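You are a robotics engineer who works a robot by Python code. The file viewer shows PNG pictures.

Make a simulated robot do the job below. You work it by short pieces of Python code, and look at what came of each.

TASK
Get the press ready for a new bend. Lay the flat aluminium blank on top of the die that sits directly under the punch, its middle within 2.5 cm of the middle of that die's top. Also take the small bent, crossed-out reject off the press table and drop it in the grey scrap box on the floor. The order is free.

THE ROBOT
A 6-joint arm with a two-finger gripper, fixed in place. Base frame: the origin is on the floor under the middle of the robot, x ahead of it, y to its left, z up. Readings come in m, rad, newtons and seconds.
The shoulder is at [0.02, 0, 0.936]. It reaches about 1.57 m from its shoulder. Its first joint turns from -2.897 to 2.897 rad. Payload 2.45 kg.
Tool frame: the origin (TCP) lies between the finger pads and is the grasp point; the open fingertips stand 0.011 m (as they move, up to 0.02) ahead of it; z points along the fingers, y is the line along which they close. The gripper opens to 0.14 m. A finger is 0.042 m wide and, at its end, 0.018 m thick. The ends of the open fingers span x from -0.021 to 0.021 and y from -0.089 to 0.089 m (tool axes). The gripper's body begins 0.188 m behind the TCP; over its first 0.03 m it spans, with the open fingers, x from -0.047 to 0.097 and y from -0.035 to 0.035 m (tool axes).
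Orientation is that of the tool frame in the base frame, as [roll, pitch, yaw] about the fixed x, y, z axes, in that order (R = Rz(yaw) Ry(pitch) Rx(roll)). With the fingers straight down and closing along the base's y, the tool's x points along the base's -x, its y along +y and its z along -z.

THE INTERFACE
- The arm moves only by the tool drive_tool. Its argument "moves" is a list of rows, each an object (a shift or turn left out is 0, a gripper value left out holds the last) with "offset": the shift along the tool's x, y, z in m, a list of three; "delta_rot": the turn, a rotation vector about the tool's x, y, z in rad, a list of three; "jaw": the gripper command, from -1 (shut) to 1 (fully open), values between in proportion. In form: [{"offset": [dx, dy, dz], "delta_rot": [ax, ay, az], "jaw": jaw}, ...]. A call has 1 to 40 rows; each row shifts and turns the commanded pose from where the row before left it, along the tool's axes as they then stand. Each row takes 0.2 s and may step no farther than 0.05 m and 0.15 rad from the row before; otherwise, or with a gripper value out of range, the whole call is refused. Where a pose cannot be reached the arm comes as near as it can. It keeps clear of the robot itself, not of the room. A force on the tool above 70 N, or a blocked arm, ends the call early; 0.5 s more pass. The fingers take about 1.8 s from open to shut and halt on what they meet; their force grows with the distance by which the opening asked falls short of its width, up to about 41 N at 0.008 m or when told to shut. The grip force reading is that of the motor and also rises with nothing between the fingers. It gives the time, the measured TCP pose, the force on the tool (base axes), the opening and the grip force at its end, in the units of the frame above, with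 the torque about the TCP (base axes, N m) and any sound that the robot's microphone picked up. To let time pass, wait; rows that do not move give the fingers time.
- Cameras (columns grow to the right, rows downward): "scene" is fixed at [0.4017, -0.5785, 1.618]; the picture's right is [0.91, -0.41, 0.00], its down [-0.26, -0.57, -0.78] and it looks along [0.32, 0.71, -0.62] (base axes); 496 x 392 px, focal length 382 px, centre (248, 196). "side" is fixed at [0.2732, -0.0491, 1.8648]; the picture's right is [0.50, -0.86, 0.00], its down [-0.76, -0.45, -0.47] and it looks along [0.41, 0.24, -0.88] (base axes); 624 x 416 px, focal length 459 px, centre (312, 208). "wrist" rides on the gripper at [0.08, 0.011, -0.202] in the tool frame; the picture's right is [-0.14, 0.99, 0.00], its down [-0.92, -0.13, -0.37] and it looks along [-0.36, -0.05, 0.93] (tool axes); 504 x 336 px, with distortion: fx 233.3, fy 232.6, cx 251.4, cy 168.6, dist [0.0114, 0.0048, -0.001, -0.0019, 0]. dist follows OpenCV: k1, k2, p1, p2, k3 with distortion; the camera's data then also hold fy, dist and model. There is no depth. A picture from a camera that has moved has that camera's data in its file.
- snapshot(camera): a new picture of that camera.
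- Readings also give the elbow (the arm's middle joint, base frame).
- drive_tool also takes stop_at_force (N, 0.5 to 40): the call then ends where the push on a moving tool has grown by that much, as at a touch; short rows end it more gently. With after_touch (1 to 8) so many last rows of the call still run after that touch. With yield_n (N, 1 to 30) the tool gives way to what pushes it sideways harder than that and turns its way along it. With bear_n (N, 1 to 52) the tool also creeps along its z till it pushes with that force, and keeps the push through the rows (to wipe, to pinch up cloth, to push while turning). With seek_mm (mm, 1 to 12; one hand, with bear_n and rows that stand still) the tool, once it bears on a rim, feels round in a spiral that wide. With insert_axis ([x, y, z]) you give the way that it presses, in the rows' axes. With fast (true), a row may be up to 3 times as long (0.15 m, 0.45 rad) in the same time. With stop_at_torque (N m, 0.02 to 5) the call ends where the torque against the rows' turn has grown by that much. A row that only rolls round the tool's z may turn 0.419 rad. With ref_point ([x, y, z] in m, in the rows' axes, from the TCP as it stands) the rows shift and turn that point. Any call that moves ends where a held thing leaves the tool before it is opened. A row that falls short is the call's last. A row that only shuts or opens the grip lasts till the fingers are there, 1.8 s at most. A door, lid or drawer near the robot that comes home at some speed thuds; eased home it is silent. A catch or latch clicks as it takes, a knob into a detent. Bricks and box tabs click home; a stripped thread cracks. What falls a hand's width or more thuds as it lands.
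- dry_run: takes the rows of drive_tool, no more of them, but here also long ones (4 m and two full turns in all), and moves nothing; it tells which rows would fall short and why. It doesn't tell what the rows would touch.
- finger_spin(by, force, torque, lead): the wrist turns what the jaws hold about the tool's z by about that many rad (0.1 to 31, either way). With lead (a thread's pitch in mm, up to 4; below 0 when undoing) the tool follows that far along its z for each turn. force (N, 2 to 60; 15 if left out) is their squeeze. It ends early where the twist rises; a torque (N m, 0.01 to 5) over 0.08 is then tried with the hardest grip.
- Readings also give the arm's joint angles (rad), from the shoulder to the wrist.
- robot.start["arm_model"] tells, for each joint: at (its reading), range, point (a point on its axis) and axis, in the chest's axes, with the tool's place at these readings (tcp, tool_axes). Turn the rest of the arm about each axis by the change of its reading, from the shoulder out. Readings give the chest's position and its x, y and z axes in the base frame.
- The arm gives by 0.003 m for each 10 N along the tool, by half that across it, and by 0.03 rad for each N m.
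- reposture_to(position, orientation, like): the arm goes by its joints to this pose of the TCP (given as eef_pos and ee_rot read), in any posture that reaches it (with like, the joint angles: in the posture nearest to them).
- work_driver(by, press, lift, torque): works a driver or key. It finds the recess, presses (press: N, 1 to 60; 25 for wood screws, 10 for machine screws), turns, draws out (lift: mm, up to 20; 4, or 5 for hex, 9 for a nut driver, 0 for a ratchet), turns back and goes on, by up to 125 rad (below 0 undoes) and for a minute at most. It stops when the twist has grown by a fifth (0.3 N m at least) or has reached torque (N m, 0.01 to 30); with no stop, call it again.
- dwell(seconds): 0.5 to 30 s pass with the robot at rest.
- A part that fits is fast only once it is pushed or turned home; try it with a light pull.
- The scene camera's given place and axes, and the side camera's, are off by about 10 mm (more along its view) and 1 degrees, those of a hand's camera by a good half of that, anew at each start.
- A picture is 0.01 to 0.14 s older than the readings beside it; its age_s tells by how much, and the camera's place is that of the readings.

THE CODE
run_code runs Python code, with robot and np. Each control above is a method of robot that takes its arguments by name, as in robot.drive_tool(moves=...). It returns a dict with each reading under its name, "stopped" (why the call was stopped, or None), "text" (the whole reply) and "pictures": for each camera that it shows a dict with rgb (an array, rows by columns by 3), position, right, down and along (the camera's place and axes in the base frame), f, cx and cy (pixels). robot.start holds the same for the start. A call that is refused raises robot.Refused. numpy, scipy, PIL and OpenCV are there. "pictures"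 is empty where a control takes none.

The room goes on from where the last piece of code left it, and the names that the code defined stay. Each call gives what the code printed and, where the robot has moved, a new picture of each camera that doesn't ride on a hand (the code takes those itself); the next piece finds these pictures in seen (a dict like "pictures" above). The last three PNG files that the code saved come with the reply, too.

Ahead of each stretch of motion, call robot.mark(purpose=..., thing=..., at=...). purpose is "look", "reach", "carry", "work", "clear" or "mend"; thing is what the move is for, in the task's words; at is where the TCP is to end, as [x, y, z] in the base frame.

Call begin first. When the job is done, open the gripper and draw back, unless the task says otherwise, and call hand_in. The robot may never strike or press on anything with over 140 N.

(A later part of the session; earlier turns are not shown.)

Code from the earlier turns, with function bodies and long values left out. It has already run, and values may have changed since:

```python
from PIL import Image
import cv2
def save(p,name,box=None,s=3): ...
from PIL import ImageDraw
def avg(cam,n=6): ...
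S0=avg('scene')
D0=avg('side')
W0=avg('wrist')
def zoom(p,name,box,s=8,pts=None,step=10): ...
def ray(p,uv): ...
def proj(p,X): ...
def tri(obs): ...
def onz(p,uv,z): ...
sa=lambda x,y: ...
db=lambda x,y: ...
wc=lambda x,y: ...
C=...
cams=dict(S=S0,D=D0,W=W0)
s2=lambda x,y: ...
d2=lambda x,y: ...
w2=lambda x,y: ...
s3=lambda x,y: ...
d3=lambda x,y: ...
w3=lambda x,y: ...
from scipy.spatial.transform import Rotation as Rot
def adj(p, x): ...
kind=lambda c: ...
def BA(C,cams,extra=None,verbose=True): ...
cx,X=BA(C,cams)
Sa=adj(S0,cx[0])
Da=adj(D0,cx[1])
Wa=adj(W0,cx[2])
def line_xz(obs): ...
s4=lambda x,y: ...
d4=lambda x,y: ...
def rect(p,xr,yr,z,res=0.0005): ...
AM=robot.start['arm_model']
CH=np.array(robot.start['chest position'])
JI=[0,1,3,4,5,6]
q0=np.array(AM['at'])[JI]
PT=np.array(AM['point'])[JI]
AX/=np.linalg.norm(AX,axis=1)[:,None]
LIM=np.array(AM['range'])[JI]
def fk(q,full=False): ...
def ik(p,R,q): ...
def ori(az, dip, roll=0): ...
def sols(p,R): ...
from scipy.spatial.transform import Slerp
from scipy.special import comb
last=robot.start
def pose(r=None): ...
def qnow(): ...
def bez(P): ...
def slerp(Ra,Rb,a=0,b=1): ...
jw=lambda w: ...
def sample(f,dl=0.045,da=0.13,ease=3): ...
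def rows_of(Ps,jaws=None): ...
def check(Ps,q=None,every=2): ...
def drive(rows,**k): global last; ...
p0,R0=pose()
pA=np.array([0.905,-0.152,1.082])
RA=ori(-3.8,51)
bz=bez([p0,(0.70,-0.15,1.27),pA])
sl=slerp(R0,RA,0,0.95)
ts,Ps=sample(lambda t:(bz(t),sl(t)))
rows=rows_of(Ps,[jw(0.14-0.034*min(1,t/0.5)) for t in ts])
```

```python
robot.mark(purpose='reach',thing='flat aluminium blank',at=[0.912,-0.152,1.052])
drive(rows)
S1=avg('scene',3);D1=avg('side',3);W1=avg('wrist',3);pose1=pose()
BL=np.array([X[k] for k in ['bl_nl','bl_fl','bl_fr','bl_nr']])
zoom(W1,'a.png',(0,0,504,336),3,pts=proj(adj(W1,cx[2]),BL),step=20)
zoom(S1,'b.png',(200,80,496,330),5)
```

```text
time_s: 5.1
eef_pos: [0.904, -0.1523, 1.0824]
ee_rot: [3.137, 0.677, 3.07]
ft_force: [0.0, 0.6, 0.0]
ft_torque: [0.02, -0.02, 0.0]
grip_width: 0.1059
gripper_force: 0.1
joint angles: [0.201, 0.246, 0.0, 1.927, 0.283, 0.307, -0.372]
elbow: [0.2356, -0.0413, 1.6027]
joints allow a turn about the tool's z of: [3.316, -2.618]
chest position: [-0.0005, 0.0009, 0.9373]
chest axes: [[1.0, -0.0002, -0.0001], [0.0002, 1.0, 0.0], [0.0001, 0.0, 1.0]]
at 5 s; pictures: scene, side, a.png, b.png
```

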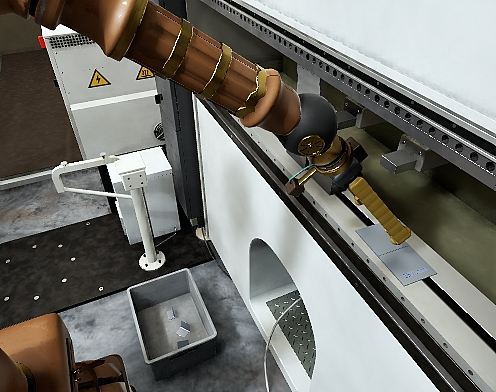

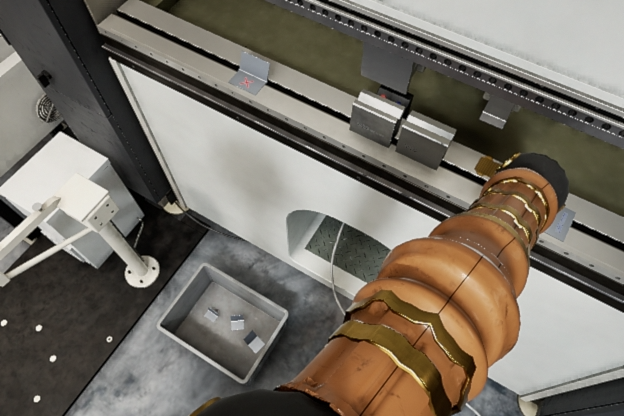

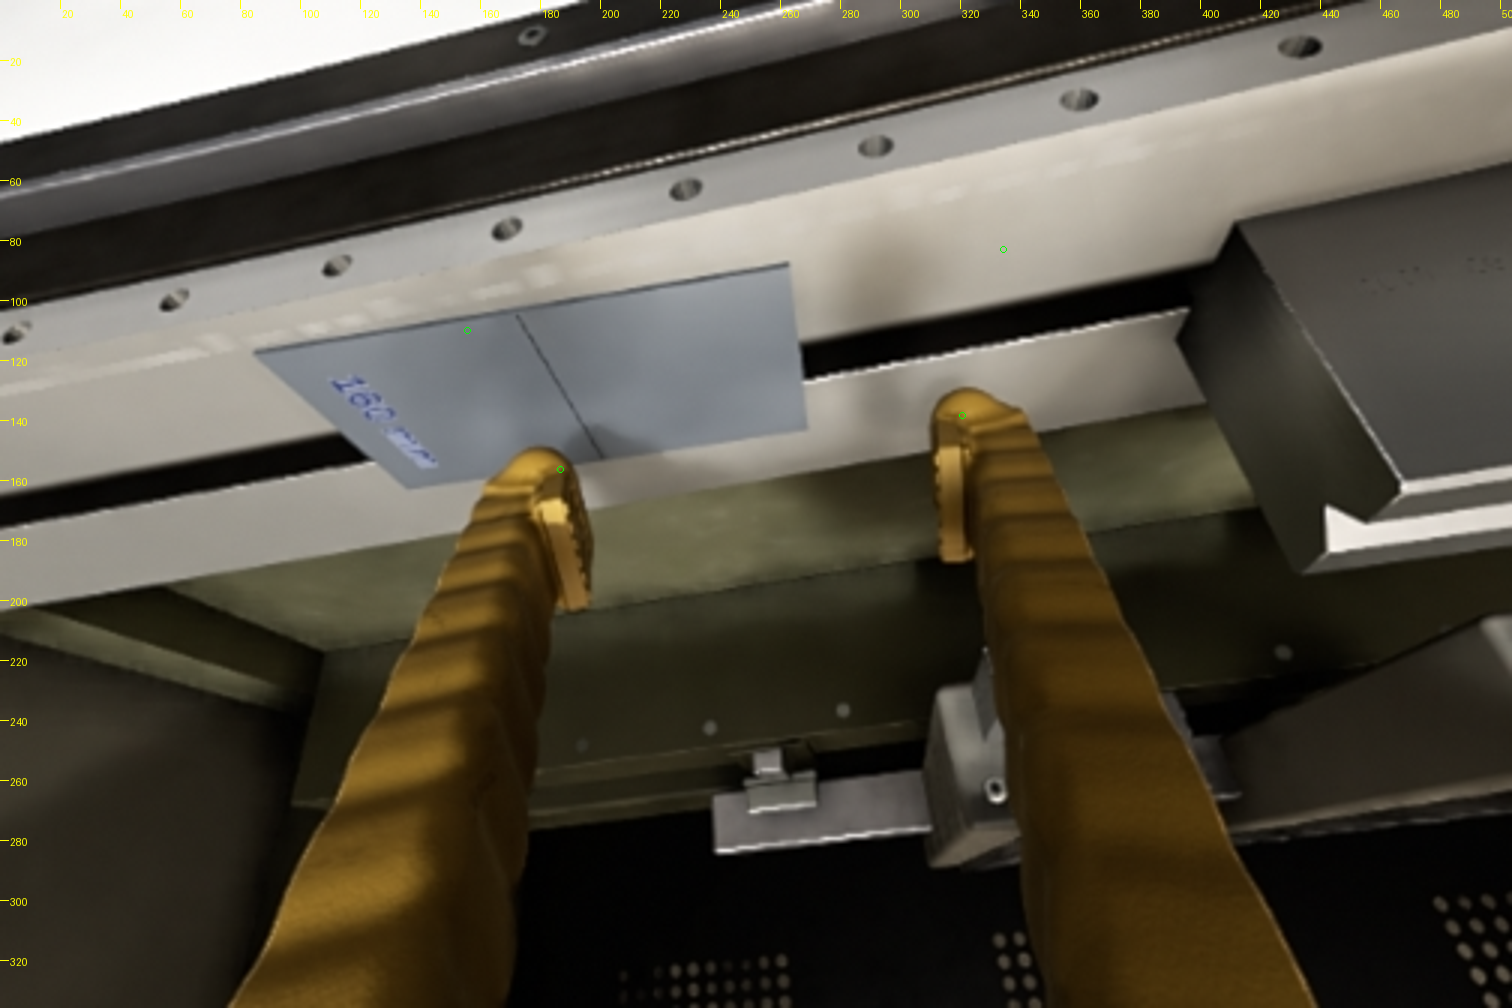

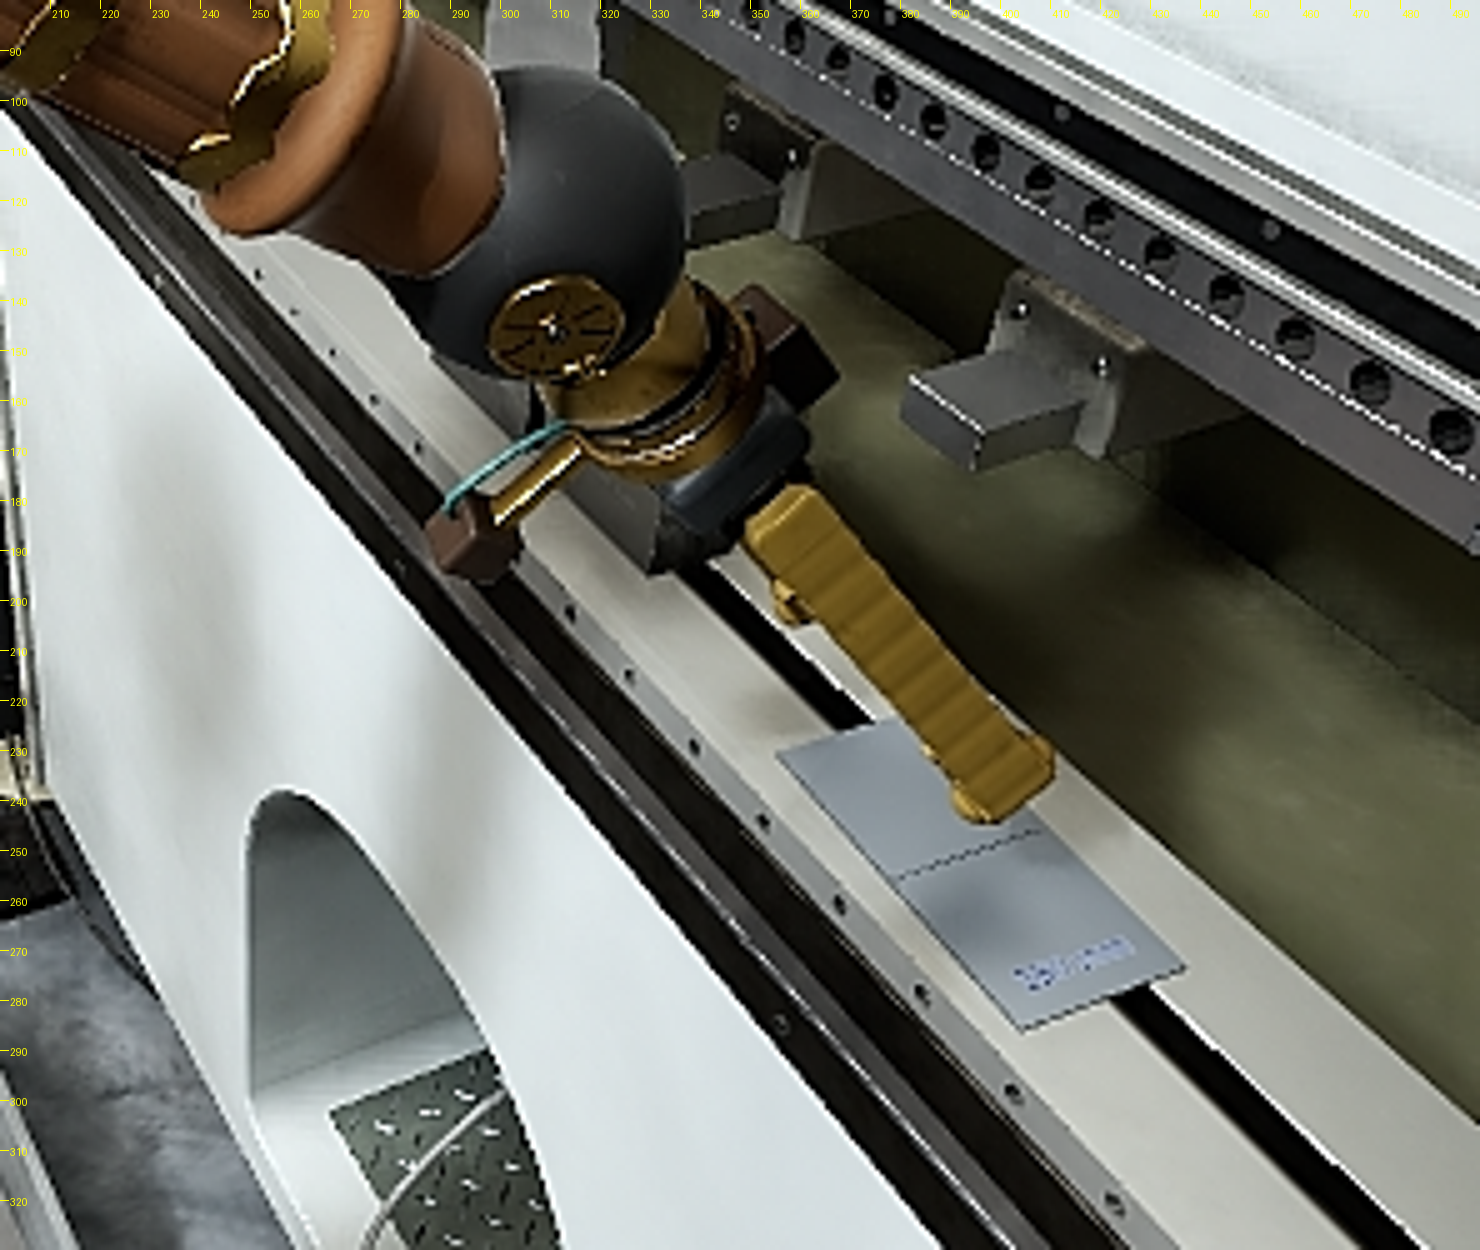

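```python
zoom(W1,'a.png',(75,50,285,175),7)
zoom(W1,'b.png',(340,0,504,200),6)
zoom(S1,'c.png',(300,185,450,305),9)
print(np.abs(S1['rgb'][85:120,230:270].astype(float)-S0['rgb'][85:120,230:270]).mean())
```

```text
73.24880952380953
at 5 s; pictures: a.png, b.png, c.png
```

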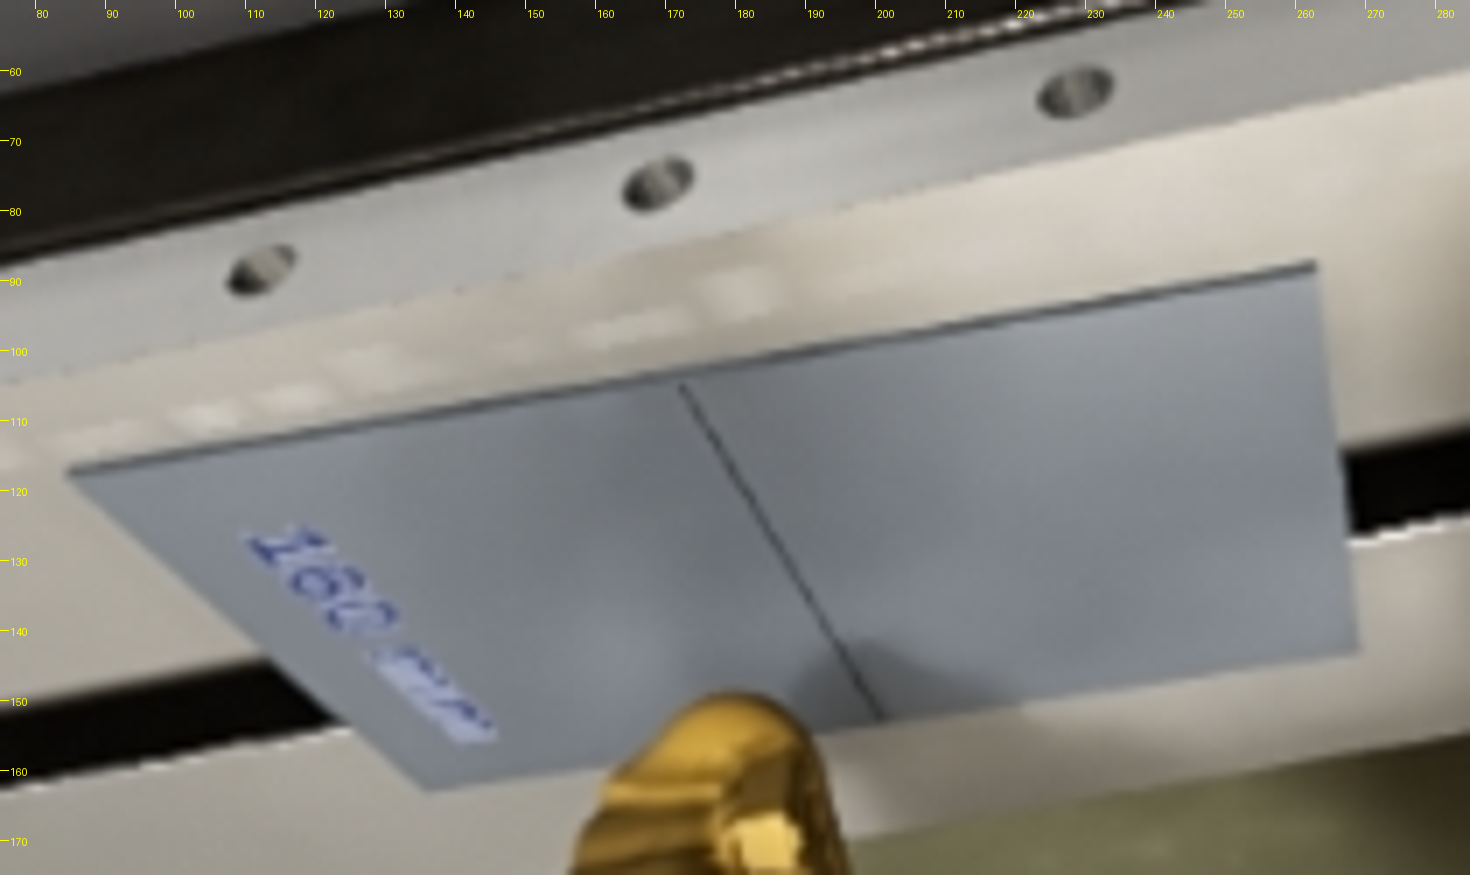

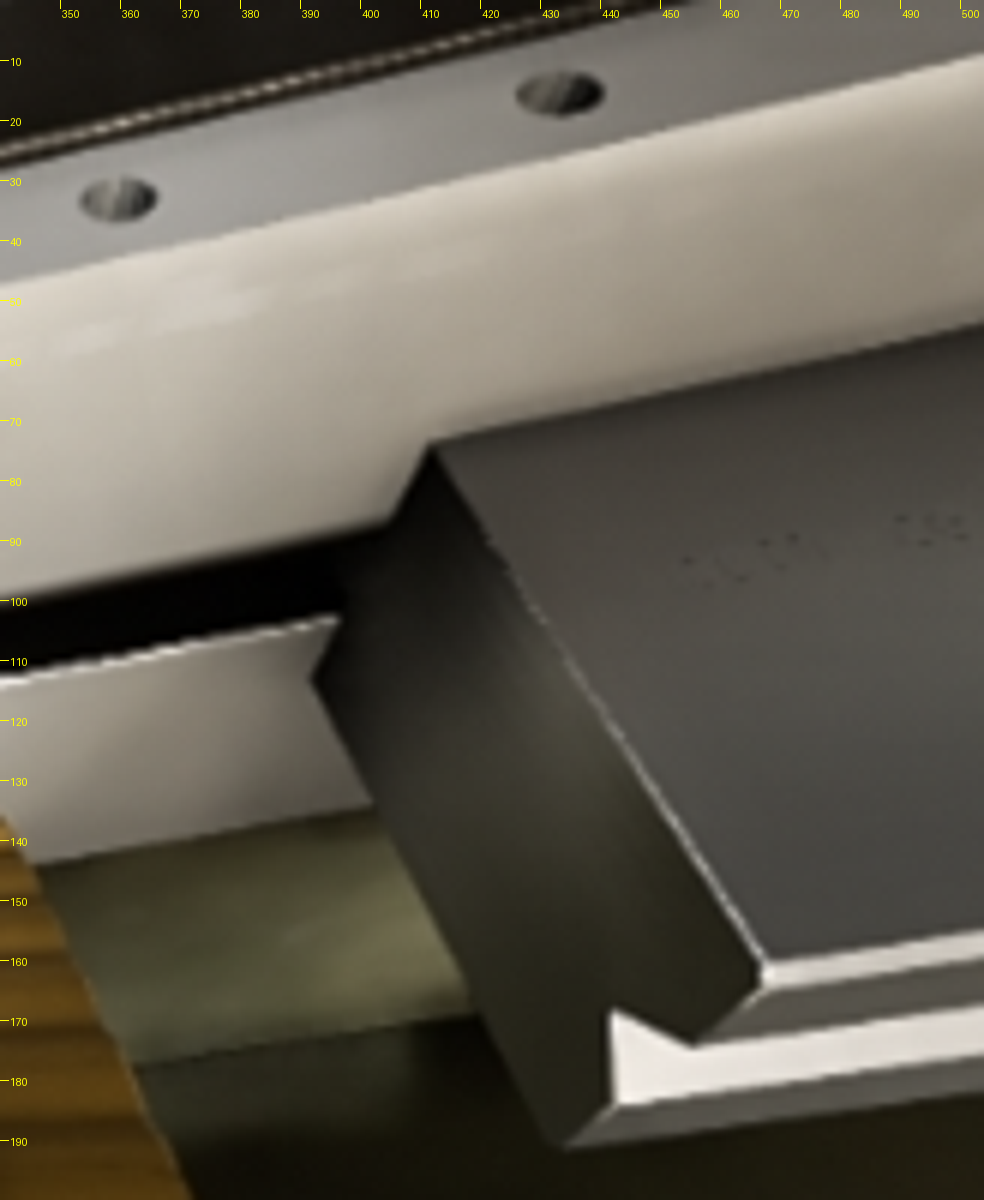

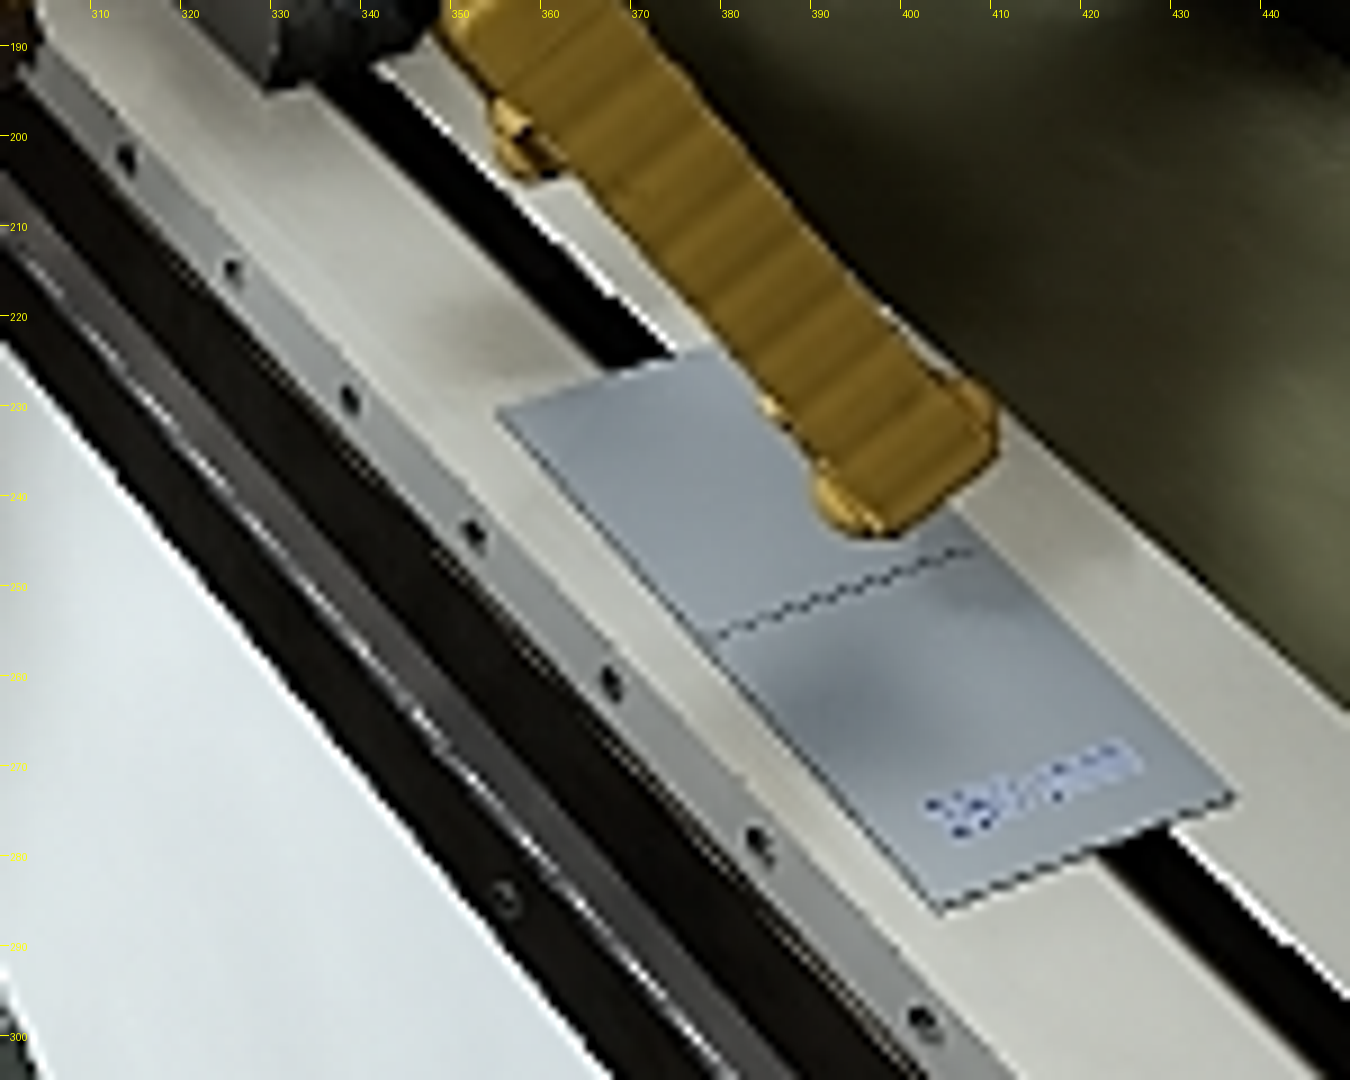

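```python
wa=lambda x,y:(75+x/7,50+y/7);wb=lambda x,y:(340+x/6,y/6);sc=lambda x,y:(300+x/9,185+y/9);dc=lambda x,y:(440+x/7,150+y/7);wf=lambda x,y:(x/3,y/3)
cams['W1']=W1
W1a=adj(W1,cx[2])
hs=[sc(*a) for a in [(126,159),(233,270),(349,399),(473,533),(611,684),(759,845),(924,1023)]]
hd=[db(420,906),db(548,967)]+[dc(*a) for a in [(57,327),(216,402),(375,478),(540,558),(709,639),(884,722),(1062,809)]]
hw=[wb(560,93),wb(119,199),wf(876,146),wa(1075,92),wa(658,184),wa(262,270),wf(174,300),wf(17,332)]
H={}
for c,p,L in (('S',Sa,hs),('D',Da,hd),('W1',W1a,hw)):
    for uv in L:
        q=onz(p,uv,1.02);k='hole%d'%round((-0.012-q[1])/0.0505);H.setdefault(k,{})[c]=uv
C.update({k:v for k,v in H.items() if len(v)>1})
C.update({'b2_nl':dict(S=sc(496,410),W1=wa(1317,271)),'b2_nr':dict(S=sc(938,910),W1=wa(66,474)),'b2_fr':dict(S=sc(1236,794),W1=wa(425,792)),
 'bolt':dict(S=sc(506,899),D=dc(411,680),W1=wf(532,35))})
C['d2_bnr']['W1']=wb(430,443);C['d2_tnr']['W1']=wb(768,975);C['d2_tfr']['W1']=wb(562,1149)
def extra(g):
    return np.r_[[(g(k)[2]-g('bl_nl')[2])/0.0007 for k in ('b2_nl','b2_nr','b2_fr')],(np.linalg.norm(g('b2_nl')-g('b2_nr'))-0.16)/0.0005]
cx,X=BA(C,cams,extra)
Sa=adj(S0,cx[0]);Da=adj(D0,cx[1]);Wa=adj(W0,cx[2]);W1a=adj(W1,cx[2])
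zb=X['b2_nl'][2]
B2=np.array([onz(W1a,wa(*a),zb) for a in [(1317,271),(1361,652),(425,792),(66,474)]]);print(B2,B2.mean(0))
d=(B2[0]+B2[1]-B2[2]-B2[3]);print(np.degrees(np.arctan2(d[1],d[0])))
print('edge',[onz(W1a,uv,zb-0.0015) for uv in (wa(1400,84),wa(460,290),wb(500,165),wb(200,838))])
```

```text
cost 25.352147379022185 340
[[-0.0007  0.001  -0.0007 -0.0119  0.0029  0.0103]
 [-0.0052  0.0026 -0.0023  0.0064  0.0039 -0.0091]
 [-0.0006 -0.0003  0.0056  0.001  -0.0063  0.0028]]
bl_nl [ 0.8668 -0.068   1.0291] [0.0031 0.0034 0.0028] S[ 0.  -0.1] D[-0.  -0.2] W[-0.3 -0.2]
bl_fl [ 0.9467 -0.074   1.0291] [0.0034 0.0035 0.0029] S[0.1 0.1] D[-0.1  0. ]
bl_fr [ 0.935  -0.2331  1.0289] [0.0033 0.0035 0.0028] S[-0.1 -0.2] D[0.3 0.2] W[0.2 0.2]
bl_nr [ 0.8562 -0.2273  1.0287] [0.0032 0.0034 0.0028] S[-0.2 -0.1] D[0.  0.1] W[-0.   0.5]
d2_bnr [ 0.8788 -0.006   1.0293] [0.0032 0.0034 0.0031] S[-0.4  0.3] D[-0.   0.3] W1[0.  0.2]
d2_bnl [0.8785 0.0924 1.0306] [0.0033 0.0035 0.0031] S[-0.   0.3] D[-0.1 -0.1]
d2_tnr [ 0.8786 -0.0068  1.1177] [0.003  0.0034 0.0029] S[ 0.1 -0.2] D[-0.3  0.1] W1[-0.  0.]
d2_tfr [ 0.926  -0.0064  1.1185] [0.003  0.0035 0.0029] S[0.1 0.1] D[ 0.3 -0.1] W1[ 0.1 -0.1]
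d2_tnl [0.8807 0.0951 1.1157] [0.0032 0.0035 0.0032] S[ 0.1 -0. ] D[-0.   0.1]
d1_tnl [0.8788 0.2083 1.1178] [0.0032 0.0036 0.0031] S[ 0.1 -0.1] D[-0.   0.1]
d1_tnr [0.8794 0.1084 1.1176] [0.0032 0.0036 0.0032] S[ 0.3 -0.3] D[-0.2  0.3]
d1_tfl [0.9216 0.2063 1.1214] [0.0035 0.0038 0.0035] S[ 0.5 -0.4] D[-0.2  0.5]
d1_bnl [0.8786 0.2084 1.0304] [0.0032 0.0035 0.003 ] S[0.1 0.4] D[-0.1 -0.4] W[-0.1 -0.3]
d1_bnr [0.8789 0.1092 1.0304] [0.0033 0.0035 0.0031] S[-0.1  0.3] D[-0.  -0.2]
p_r [0.9024 0.1075 1.18  ] [0.003  0.0035 0.0031] S[-0.  0.] D[ 0. -0.]
p_l [0.9032 0.209  1.1796] [0.0031 0.0037 0.0031] S[-0.1  0.1] D[ 0.  -0.1]
r_nl [0.8536 0.5292 1.029 ] [0.0035 0.0038 0.0029] S[-0.1  0.1] D[-0.  0.] W[0.  0.2]
r_nr [0.8543 0.4505 1.0288] [0.0034 0.0037 0.0029] S[-0.3  0.2] D[-0.1 -0.2] W[-0.2  0.2]
r_bl [0.9025 0.531  1.03  ] [0.0037 0.0039 0.0033] S[-0.1 -0. ] D[ 0.2 -0.1] W[ 0.  -0.2]
r_br [0.9014 0.4482 1.0314] [0.0036 0.0038 0.0032] S[0.  0.2] D[-0.2 -0. ] W[-0.1  0.2]
r_tl [0.9215 0.5291 1.0747] [0.0035 0.0039 0.0032] S[-0.1 -0.3] D[ 0.3 -0.1] W[ 0.1 -0.3]
r_tr [0.9216 0.4492 1.0755] [0.0034 0.0038 0.0031] S[ 0.1 -0.3] D[0.2 0. ] W[ 0.1 -0.3]
r_x [0.8764 0.4905 1.0294] [0.0035 0.0038 0.0029] S[0.3 0.4] D[-0.1  0. ] W[ 0.1 -0.1]
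t_1 [0.8933 0.9384 1.0293] [0.0043 0.0046 0.0032] S[-0.  0.] D[-0.2 -0.3] W[-0.3 -0. ]
t_2 [0.9129 0.9363 1.0294] [0.0044 0.0046 0.0032] S[-0.  0.] D[-0.2 -0.1] W[-0.2  0.1]
t_3 [0.9733 0.9377 1.0293] [0.0046 0.0047 0.0032] S[-0.1 -0.1] W[-0.  0.]
t_h [0.8362 0.91   1.0228] [0.0045 0.0048 0.0038] S[-0.1 -0.1] D[0.2 0.3] W[0.2 0.2]
rail [0.8239 0.9385 0.9712] [0.0047 0.0049 0.004 ] S[-0.1 -0.2] D[0.3 0.2] W[ 0.2 -0.1]
f_1 [0.2176 0.8324 0.0275] [0.0076 0.005  0.0068] S[-0.1  0.1] D[0.  0.1] W[0.1 0.2]
f_2 [0.2165 1.3613 0.0285] [0.0085 0.0066 0.0074] S[0.2 0.1] W[ 0.1 -0.1]
f_3 [0.108  1.1017 0.028 ] [0.0082 0.0062 0.0075] S[ 0.1 -0. ] D[-0.   0.1]
f_4 [0.0518 0.9679 0.0277] [0.008  0.0058 0.0074] S[ 0.  -0.1] D[0.  0.1]
f_5 [-0.0827  0.9119  0.0278] [0.0082 0.0057 0.0074] S[-0.  -0.1] D[0. 0.]
f_6 [0.0514 1.2366 0.0284] [0.0085 0.0066 0.0075] S[0.1 0.1] D[-0.1  0. ]
h_1 [0.4625 0.8703 0.0487] [0.0075 0.0056 0.0079] S[ 0.  -0.1] D[0.1 0.1] W[ 0.1 -0.1]
h_2 [0.5333 0.8646 0.0472] [0.0075 0.0056 0.0079] S[-0.1  0.1] D[ 0.1 -0.1] W[ 0. -0.]
h_3 [0.4689 0.9407 0.0485] [0.0076 0.0058 0.0081] S[0. 0.] D[-0.1 -0. ] W[-0.1  0. ]
b_1 [0.3496 0.6387 0.1789] [0.0068 0.0044 0.0055] S[-0.1  0.1] D[-0.   0.1] W[0.2 0.3]
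b_2 [0.629  0.6401 0.1783] [0.0068 0.0045 0.0055] S[0.  0.1] D[-0.  -0.3] W[-0.2 -0.3]
b_3 [0.6294 0.2612 0.1785] [0.0064 0.0041 0.0054] S[0. 0.] D[-0. -0.] W[-0.  0.]
b_4 [0.3483 0.2612 0.1782] [0.0063 0.0041 0.0054] S[-0.1 -0.1] D[0.1 0.1] W[0.  0.1]
g [0.9113 0.3541 0.1102] [0.0069 0.0045 0.0069] S[0.1 0.1] D[-0.2 -0.1] W[-0.2 -0.1]
hole0 [ 0.8382 -0.003   1.0179] [0.0032 0.0035 0.0032] S[0.2 0. ] D[ 0.1 -0.1] W1[ 0.  -0.1]
hole1 [ 0.8376 -0.0539  1.0188] [0.0033 0.0034 0.0033] S[-0.   0.3] D[ 0.2 -0.1] W1[ 0.1 -0. ]
hole2 [ 0.8381 -0.1044  1.0179] [0.0033 0.0034 0.0032] S[-0.1 -0. ] D[-0.2 -0.1] W1[-0.1  0. ]
hole3 [ 0.838  -0.155   1.0181] [0.0032 0.0034 0.0031] S[-0.  0.] D[0. 0.] W1[0. 0.]
hole4 [ 0.8386 -0.206   1.017 ] [0.0031 0.0034 0.003 ] S[-0. -0.] D[ 0.1 -0. ] W1[ 0. -0.]
hole5 [ 0.8383 -0.2566  1.0173] [0.0031 0.0034 0.0029] S[ 0. -0.] D[ 0. -0.] W1[-0. -0.]
hole6 [ 0.8382 -0.3076  1.0174] [0.0031 0.0034 0.0028] S[-0.   0.1] D[-0.1  0. ] W1[0.  0.1]
hole7 [ 0.8384 -0.3588  1.0167] [0.003  0.0036 0.0028] D[ 0. -0.] W1[-0. -0.]
b2_nl [ 0.8606 -0.1316  1.0292] [0.0031 0.0034 0.0028] S[ 0.2 -0.1] W1[-0.2 -0.1]
b2_nr [ 0.8523 -0.2917  1.0291] [0.003  0.0034 0.0027] S[-0.1 -0.2] W1[ 0. -0.]
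b2_fr [ 0.932  -0.2955  1.0293] [0.0032 0.0035 0.0028] S[ 0.1 -0.1] W1[ 0.  -0.1]
bolt [ 0.8306 -0.2002  0.9362] [0.0034 0.0034 0.0031] S[-0.1  0.1] D[0.1 0. ] W1[0. 0.]
[[ 0.8607 -0.1315  1.0292]
 [ 0.9408 -0.1356  1.0292]
 [ 0.9325 -0.2958  1.0292]
 [ 0.8522 -0.2916  1.0292]] [ 0.8965 -0.2136  1.0292]
86.99081644338126
edge [array([ 0.8389, -0.119 ,  1.0277]), array([ 0.839 , -0.2298,  1.0277]), array([ 0.8386, -0.0135,  1.0277]), array([ 0.9749, -0.0118,  1.0277])]
at 5 s; pictures: none, as the robot has not moved
```

```python
p0,R0=pose()
RA=ori(-3,51);pB=np.array([0.906,-0.2125,1.064])
bz=bez([p0,(0.906,-0.205,1.080),pB]);sl=slerp(R0,RA)
ts,Ps=sample(lambda t:(bz(t),sl(t)),dl=0.03,ease=1)
robot.mark(purpose='reach',thing='flat aluminium blank',at=[0.906,-0.2125,1.051])
drive(rows_of(Ps))
p0,R0=pose()
rows=[dict(offset=(R0.T@np.array([0,0,-0.002])).tolist()) for i in range(11)]
drive(rows,stop_at_force=3)
W2=avg('wrist',3);S2=avg('scene',3)
zoom(W2,'a.png',(0,0,504,336),3,pts=proj(adj(W2,cx[2]),B2),step=20)
zoom(S2,'b.png',(300,185,470,315),7)
p,R=pose();print(R)
```

```text
time_s: 6.5
eef_pos: [0.9068, -0.2129, 1.0642]
ee_rot: [-3.141, 0.684, 3.087]
ft_force: [0.0, -0.5, -0.1]
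ft_torque: [-0.01, -0.03, -0.01]
grip_width: 0.1059
gripper_force: 0.2
joint angles: [0.286, 0.281, 0.0, 1.915, 0.489, 0.312, -0.651]
elbow: [0.2504, -0.0663, 1.5963]
joints allow a turn about the tool's z of: [3.665, -2.269]
chest position: [-0.0005, 0.0009, 0.9373]
chest axes: [[1.0, -0.0002, -0.0001], [0.0002, 1.0, 0.0], [0.0001, 0.0, 1.0]]
time_s: 8.4
eef_pos: [0.9054, -0.2126, 1.0537]
ee_rot: [-3.141, 0.682, 3.087]
ft_force: [-1.2, 0.1, 1.3]
ft_torque: [0.06, 0.01, 0.02]
grip_width: 0.1065
gripper_force: 0.2
joint angles: [0.286, 0.29, 0.0, 1.925, 0.515, 0.295, -0.677]
elbow: [0.2568, -0.0688, 1.593]
joints allow a turn about the tool's z of: [3.665, -2.269]
chest position: [-0.0005, 0.0009, 0.9373]
chest axes: [[1.0, -0.0002, -0.0001], [0.0002, 1.0, 0.0], [0.0001, 0.0, 1.0]]
stopped in row 7: the force on the tool changed by as much as was asked; the commanded pose now lies on the row's line, as far along as the tool got
[[-0.7752  0.0549  0.6294]
 [ 0.0424  0.9985 -0.035 ]
 [-0.6303 -0.0005 -0.7763]]
at 8 s; pictures: scene, side, a.png, b.png
```

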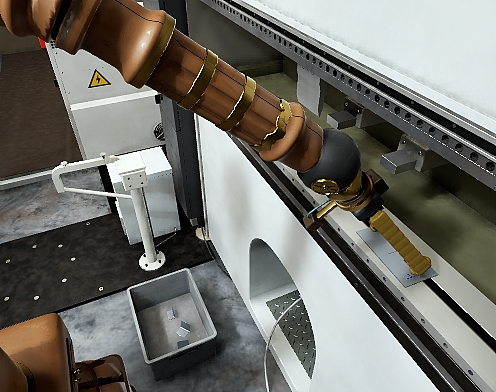

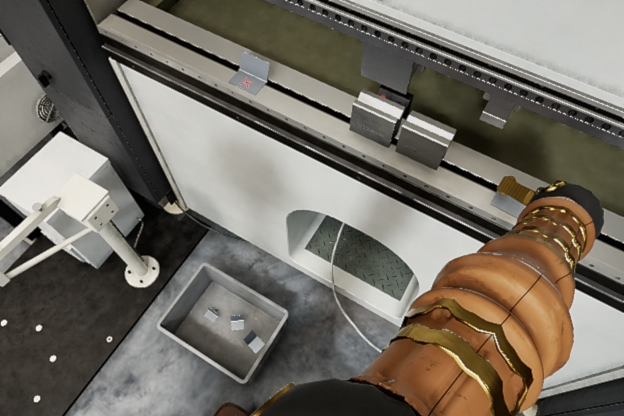

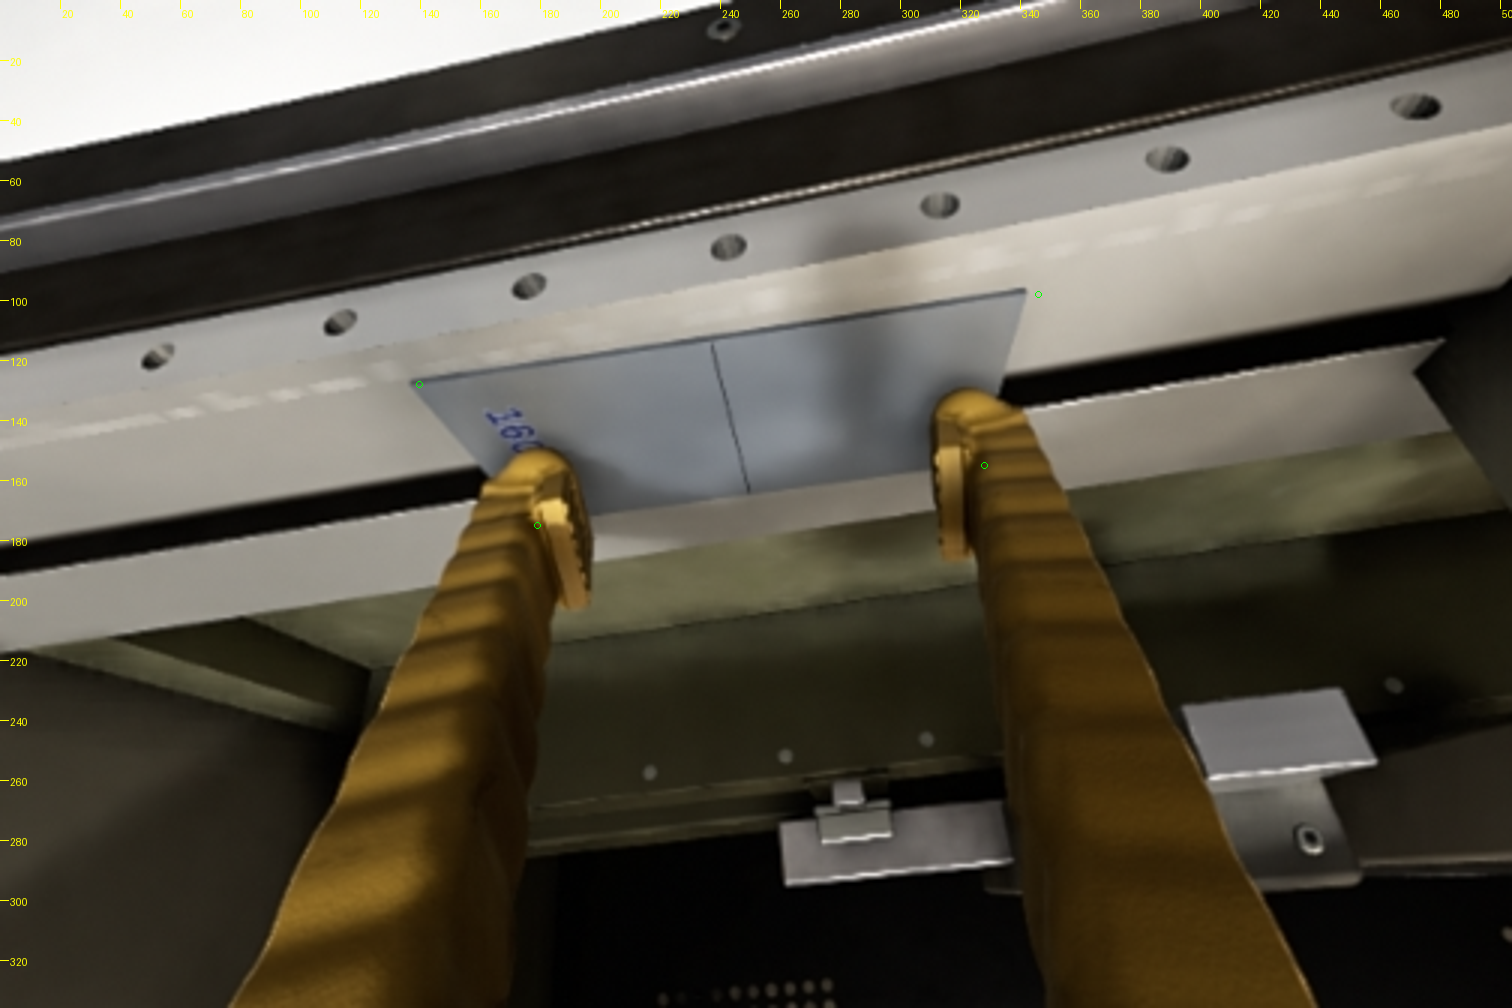

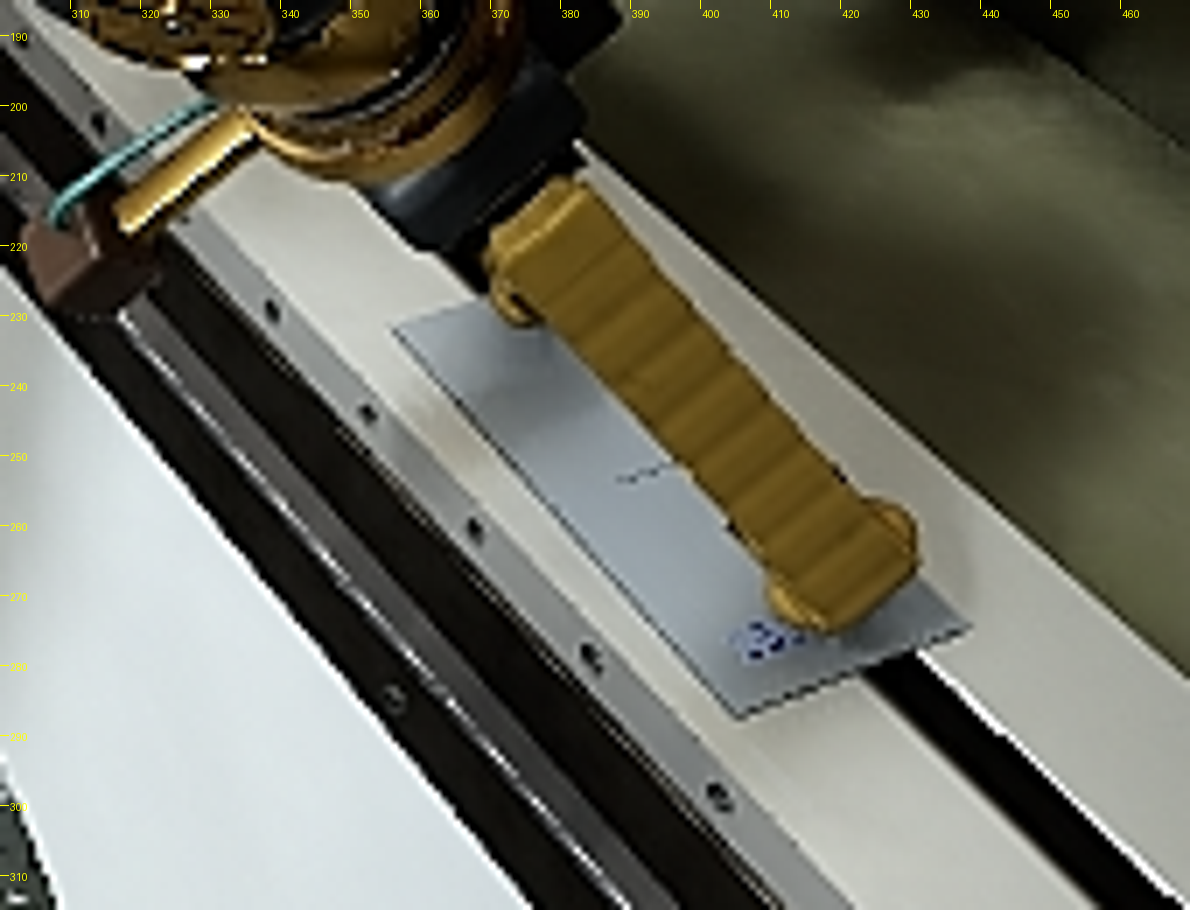

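```python
pC,RC=pose()
c0=np.array([0.896,-0.2165,1.029]);c1=np.array([0.872,-0.175,1.029]);ang=np.radians(-48)
def sw(t):
    Q=Rot.from_rotvec([0,0,ang*t]).as_matrix()
    return c0+(c1-c0)*t+Q@(pC-c0)+np.array([0,0,-0.0025]),Q@RC
ts,Ps=sample(lambda t:sw(0.4*t),dl=0.02,da=0.06,ease=1)
Ps=[(pC,RC)]+Ps
check(Ps);check([sw(t) for t in np.linspace(0,1,11)])
robot.mark(purpose='work',thing='flat aluminium blank',at=sw(1)[0].round(3).tolist())
drive(rows_of(Ps))
W3=avg('wrist',3);S3=avg('scene',3)
zoom(W3,'a.png',(0,0,504,336),3,step=20)
zoom(S3,'b.png',(300,185,470,315),7)
```

```text
0 [ 0.905 -0.213  1.054] [ 0.29  0.29  1.93  0.52  0.29 -0.69] wrist [ 0.704 -0.201  1.302] 
2 [ 0.905 -0.211  1.051] [ 0.28  0.29  1.93  0.47  0.27 -0.6 ] wrist [ 0.704 -0.195  1.3  ] 
4 [ 0.902 -0.207  1.051] [ 0.24  0.28  1.95  0.13  0.24 -0.16] wrist [ 0.704 -0.168  1.3  ] 
6 [ 0.899 -0.203  1.051] [ 0.2   0.28  1.95 -0.27  0.24  0.34] wrist [ 0.707 -0.142  1.3  ] 
8 [ 0.897 -0.199  1.051] [ 0.18  0.28  1.95 -0.51  0.28  0.66] wrist [ 0.71  -0.123  1.3  ] 
0 [ 0.905 -0.213  1.051] [ 0.29  0.29  1.93  0.53  0.29 -0.69] wrist [ 0.704 -0.201  1.3  ] 
2 [ 0.901 -0.206  1.051] [ 0.23  0.28  1.95  0.03  0.23 -0.03] wrist [ 0.704 -0.161  1.3  ] 
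4 [ 0.897 -0.199  1.051] [ 0.18  0.28  1.95 -0.51  0.28  0.66] wrist [ 0.71  -0.123  1.3  ] 
6 [ 0.892 -0.193  1.051] [ 0.12  0.28  1.94 -0.78  0.39  1.09] wrist [ 0.721 -0.086  1.3  ] 
8 [ 0.887 -0.186  1.051] [ 0.07  0.3   1.92 -0.88  0.52  1.34] wrist [ 0.736 -0.052  1.3  ] 
10 [ 0.881 -0.179  1.051] [ 0.03  0.32  1.89 -0.9   0.66  1.52] wrist [ 0.755 -0.022  1.3  ] 
time_s: 10.3
eef_pos: [0.8973, -0.1994, 1.0539]
ee_rot: [-3.141, 0.69, 2.756]
ft_force: [-0.9, -0.4, 5.9]
ft_torque: [0.02, 0.06, 0.0]
grip_width: 0.1065
gripper_force: 0.0
joint angles: [0.176, 0.272, 0.0, 1.953, -0.517, 0.272, 0.665]
elbow: [0.2534, -0.0377, 1.5949]
joints allow a turn about the tool's z of: [2.269, -3.665]
chest position: [-0.0005, 0.0009, 0.9373]
chest axes: [[1.0, -0.0002, 0.0], [0.0002, 1.0, 0.0], [0.0, 0.0, 1.0]]
at 10 s; pictures: scene, side, a.png, b.png
```

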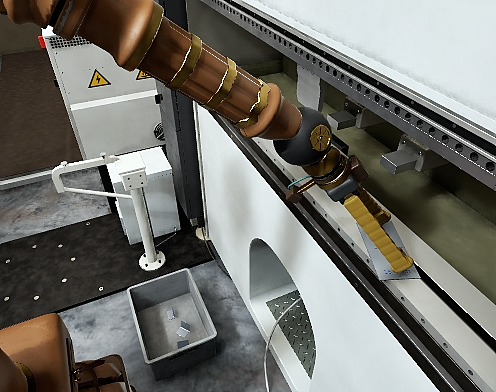

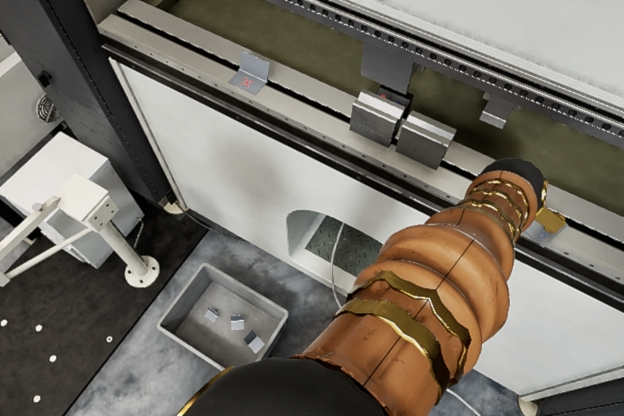

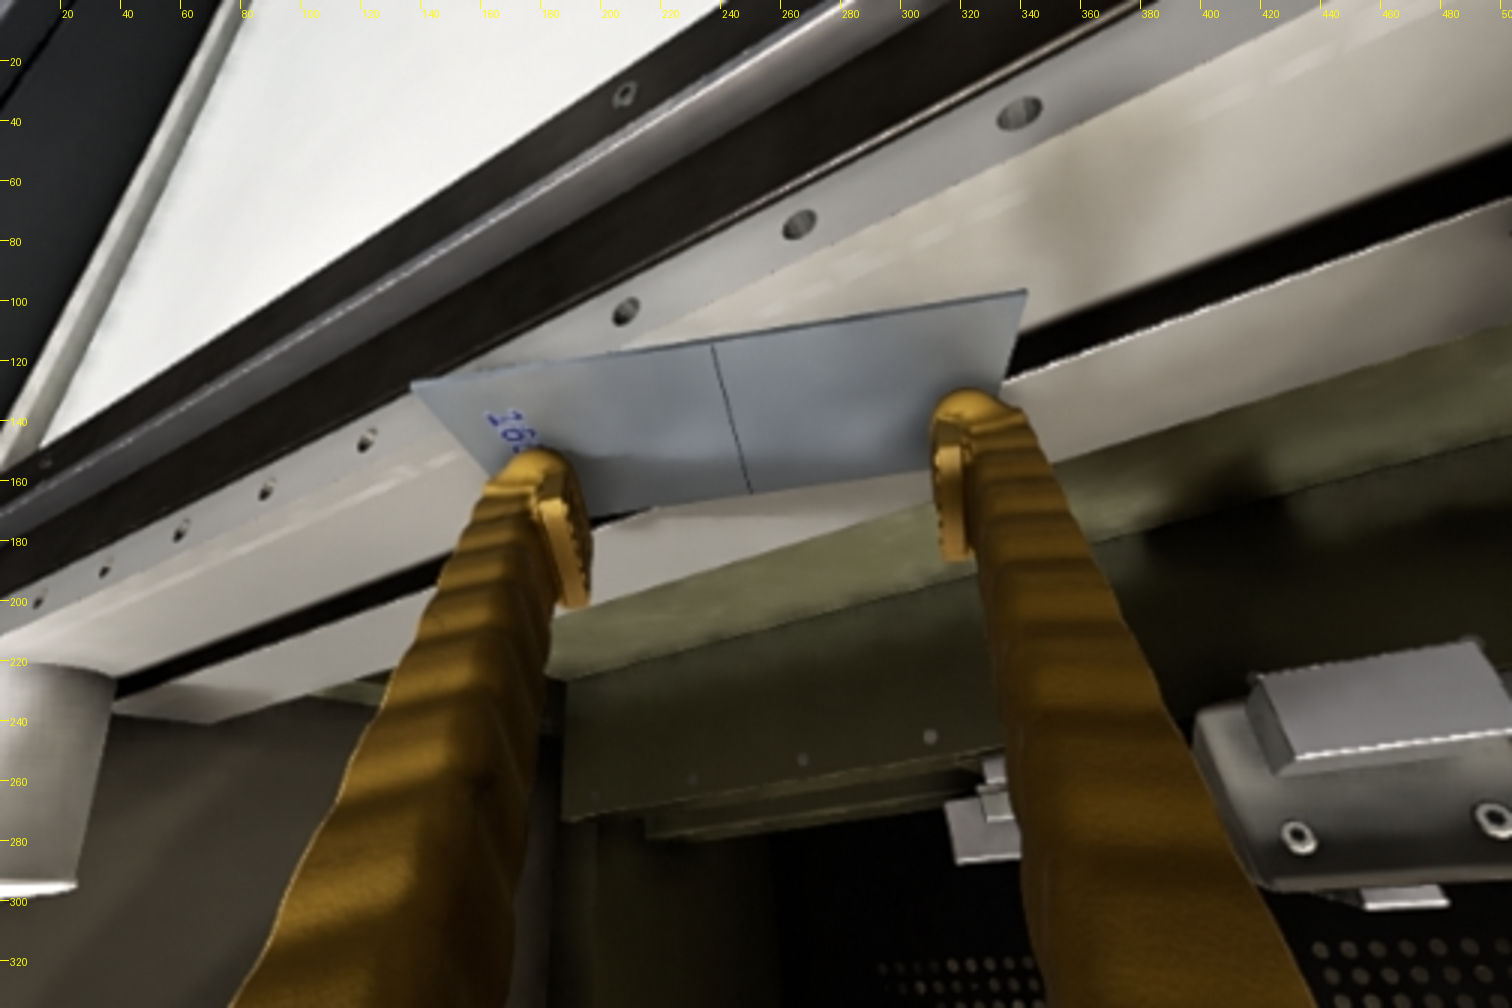

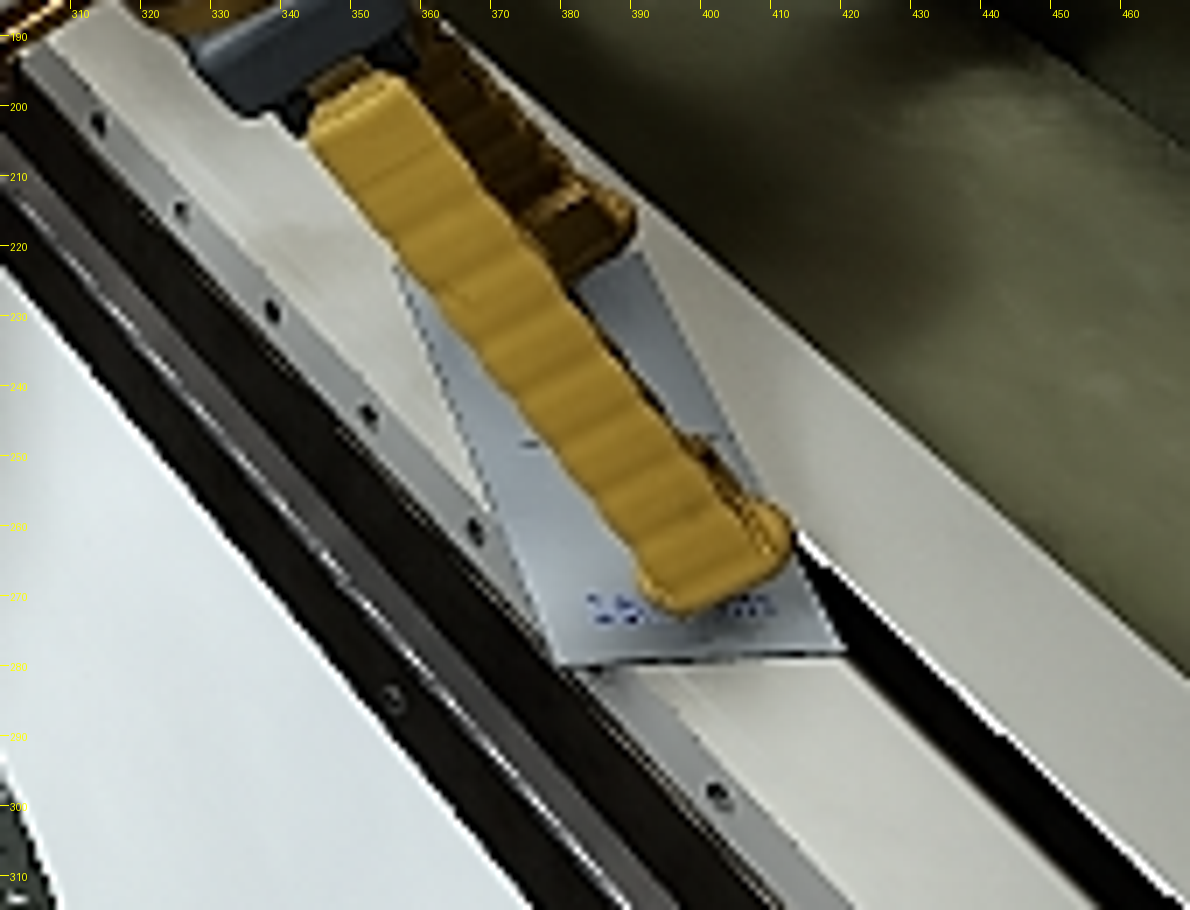

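```python
def in_tool(p,uv,ps,ax,val):
    o,d=ray(p,uv);o=ps[1].T@(o-ps[0]);d=ps[1].T@d
    return o+d*(val-o[ax])/d[ax]
pts=[in_tool(Sa,(200+x/5,80+y/5),pose1,1,yy) for x,y,yy in [(838,372,-0.015),(795,315,-0.015),(760,288,0.015),(838,372,0.0),(760,288,0.03)]]
pe,Re=sw(1)
wp=np.array([pe+Re@q for q in pts]);print(np.array(pts),wp)
if wp[:,0].max()<0.852:
    ts,Ps=sample(lambda t:sw(0.4+0.6*t),dl=0.02,da=0.07,ease=1)
    robot.mark(purpose='work',thing='flat aluminium blank',at=sw(1)[0].round(3).tolist())
    drive(rows_of(Ps))
    W4=avg('wrist',3);S4=avg('scene',3);D4=avg('side',3);pose4=pose()
    zoom(W4,'a.png',(0,0,504,336),3,step=20)
    zoom(S4,'b.png',(280,175,450,305),7)
```

```text
[[-0.0411 -0.015  -0.1902]
 [-0.0405 -0.015  -0.2264]
 [-0.0413  0.015  -0.2156]
 [-0.0435 -0.     -0.1725]
 [-0.0436  0.03   -0.1998]] [[ 0.8143 -0.1202  1.2248]
 [ 0.7998 -0.1021  1.2525]
 [ 0.8278 -0.089   1.2446]
 [ 0.8342 -0.121   1.2126]
 [ 0.8469 -0.0888  1.2338]]
time_s: 12.4
eef_pos: [0.8834, -0.1797, 1.0528]
ee_rot: [3.141, 0.689, 2.256]
ft_force: [-0.2, -2.0, 6.8]
ft_torque: [-0.03, 0.01, 0.06]
grip_width: 0.1065
gripper_force: 0.5
joint angles: [0.031, 0.314, 0.0, 1.89, -0.906, 0.653, 1.515]
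elbow: [0.2809, -0.0092, 1.5848]
joints allow a turn about the tool's z of: [1.396, -4.538]
chest position: [-0.0005, 0.0009, 0.9373]
chest axes: [[1.0, -0.0002, 0.0], [0.0002, 1.0, 0.0], [0.0, 0.0, 1.0]]
at 12 s; pictures: scene, side, a.png, b.png
```

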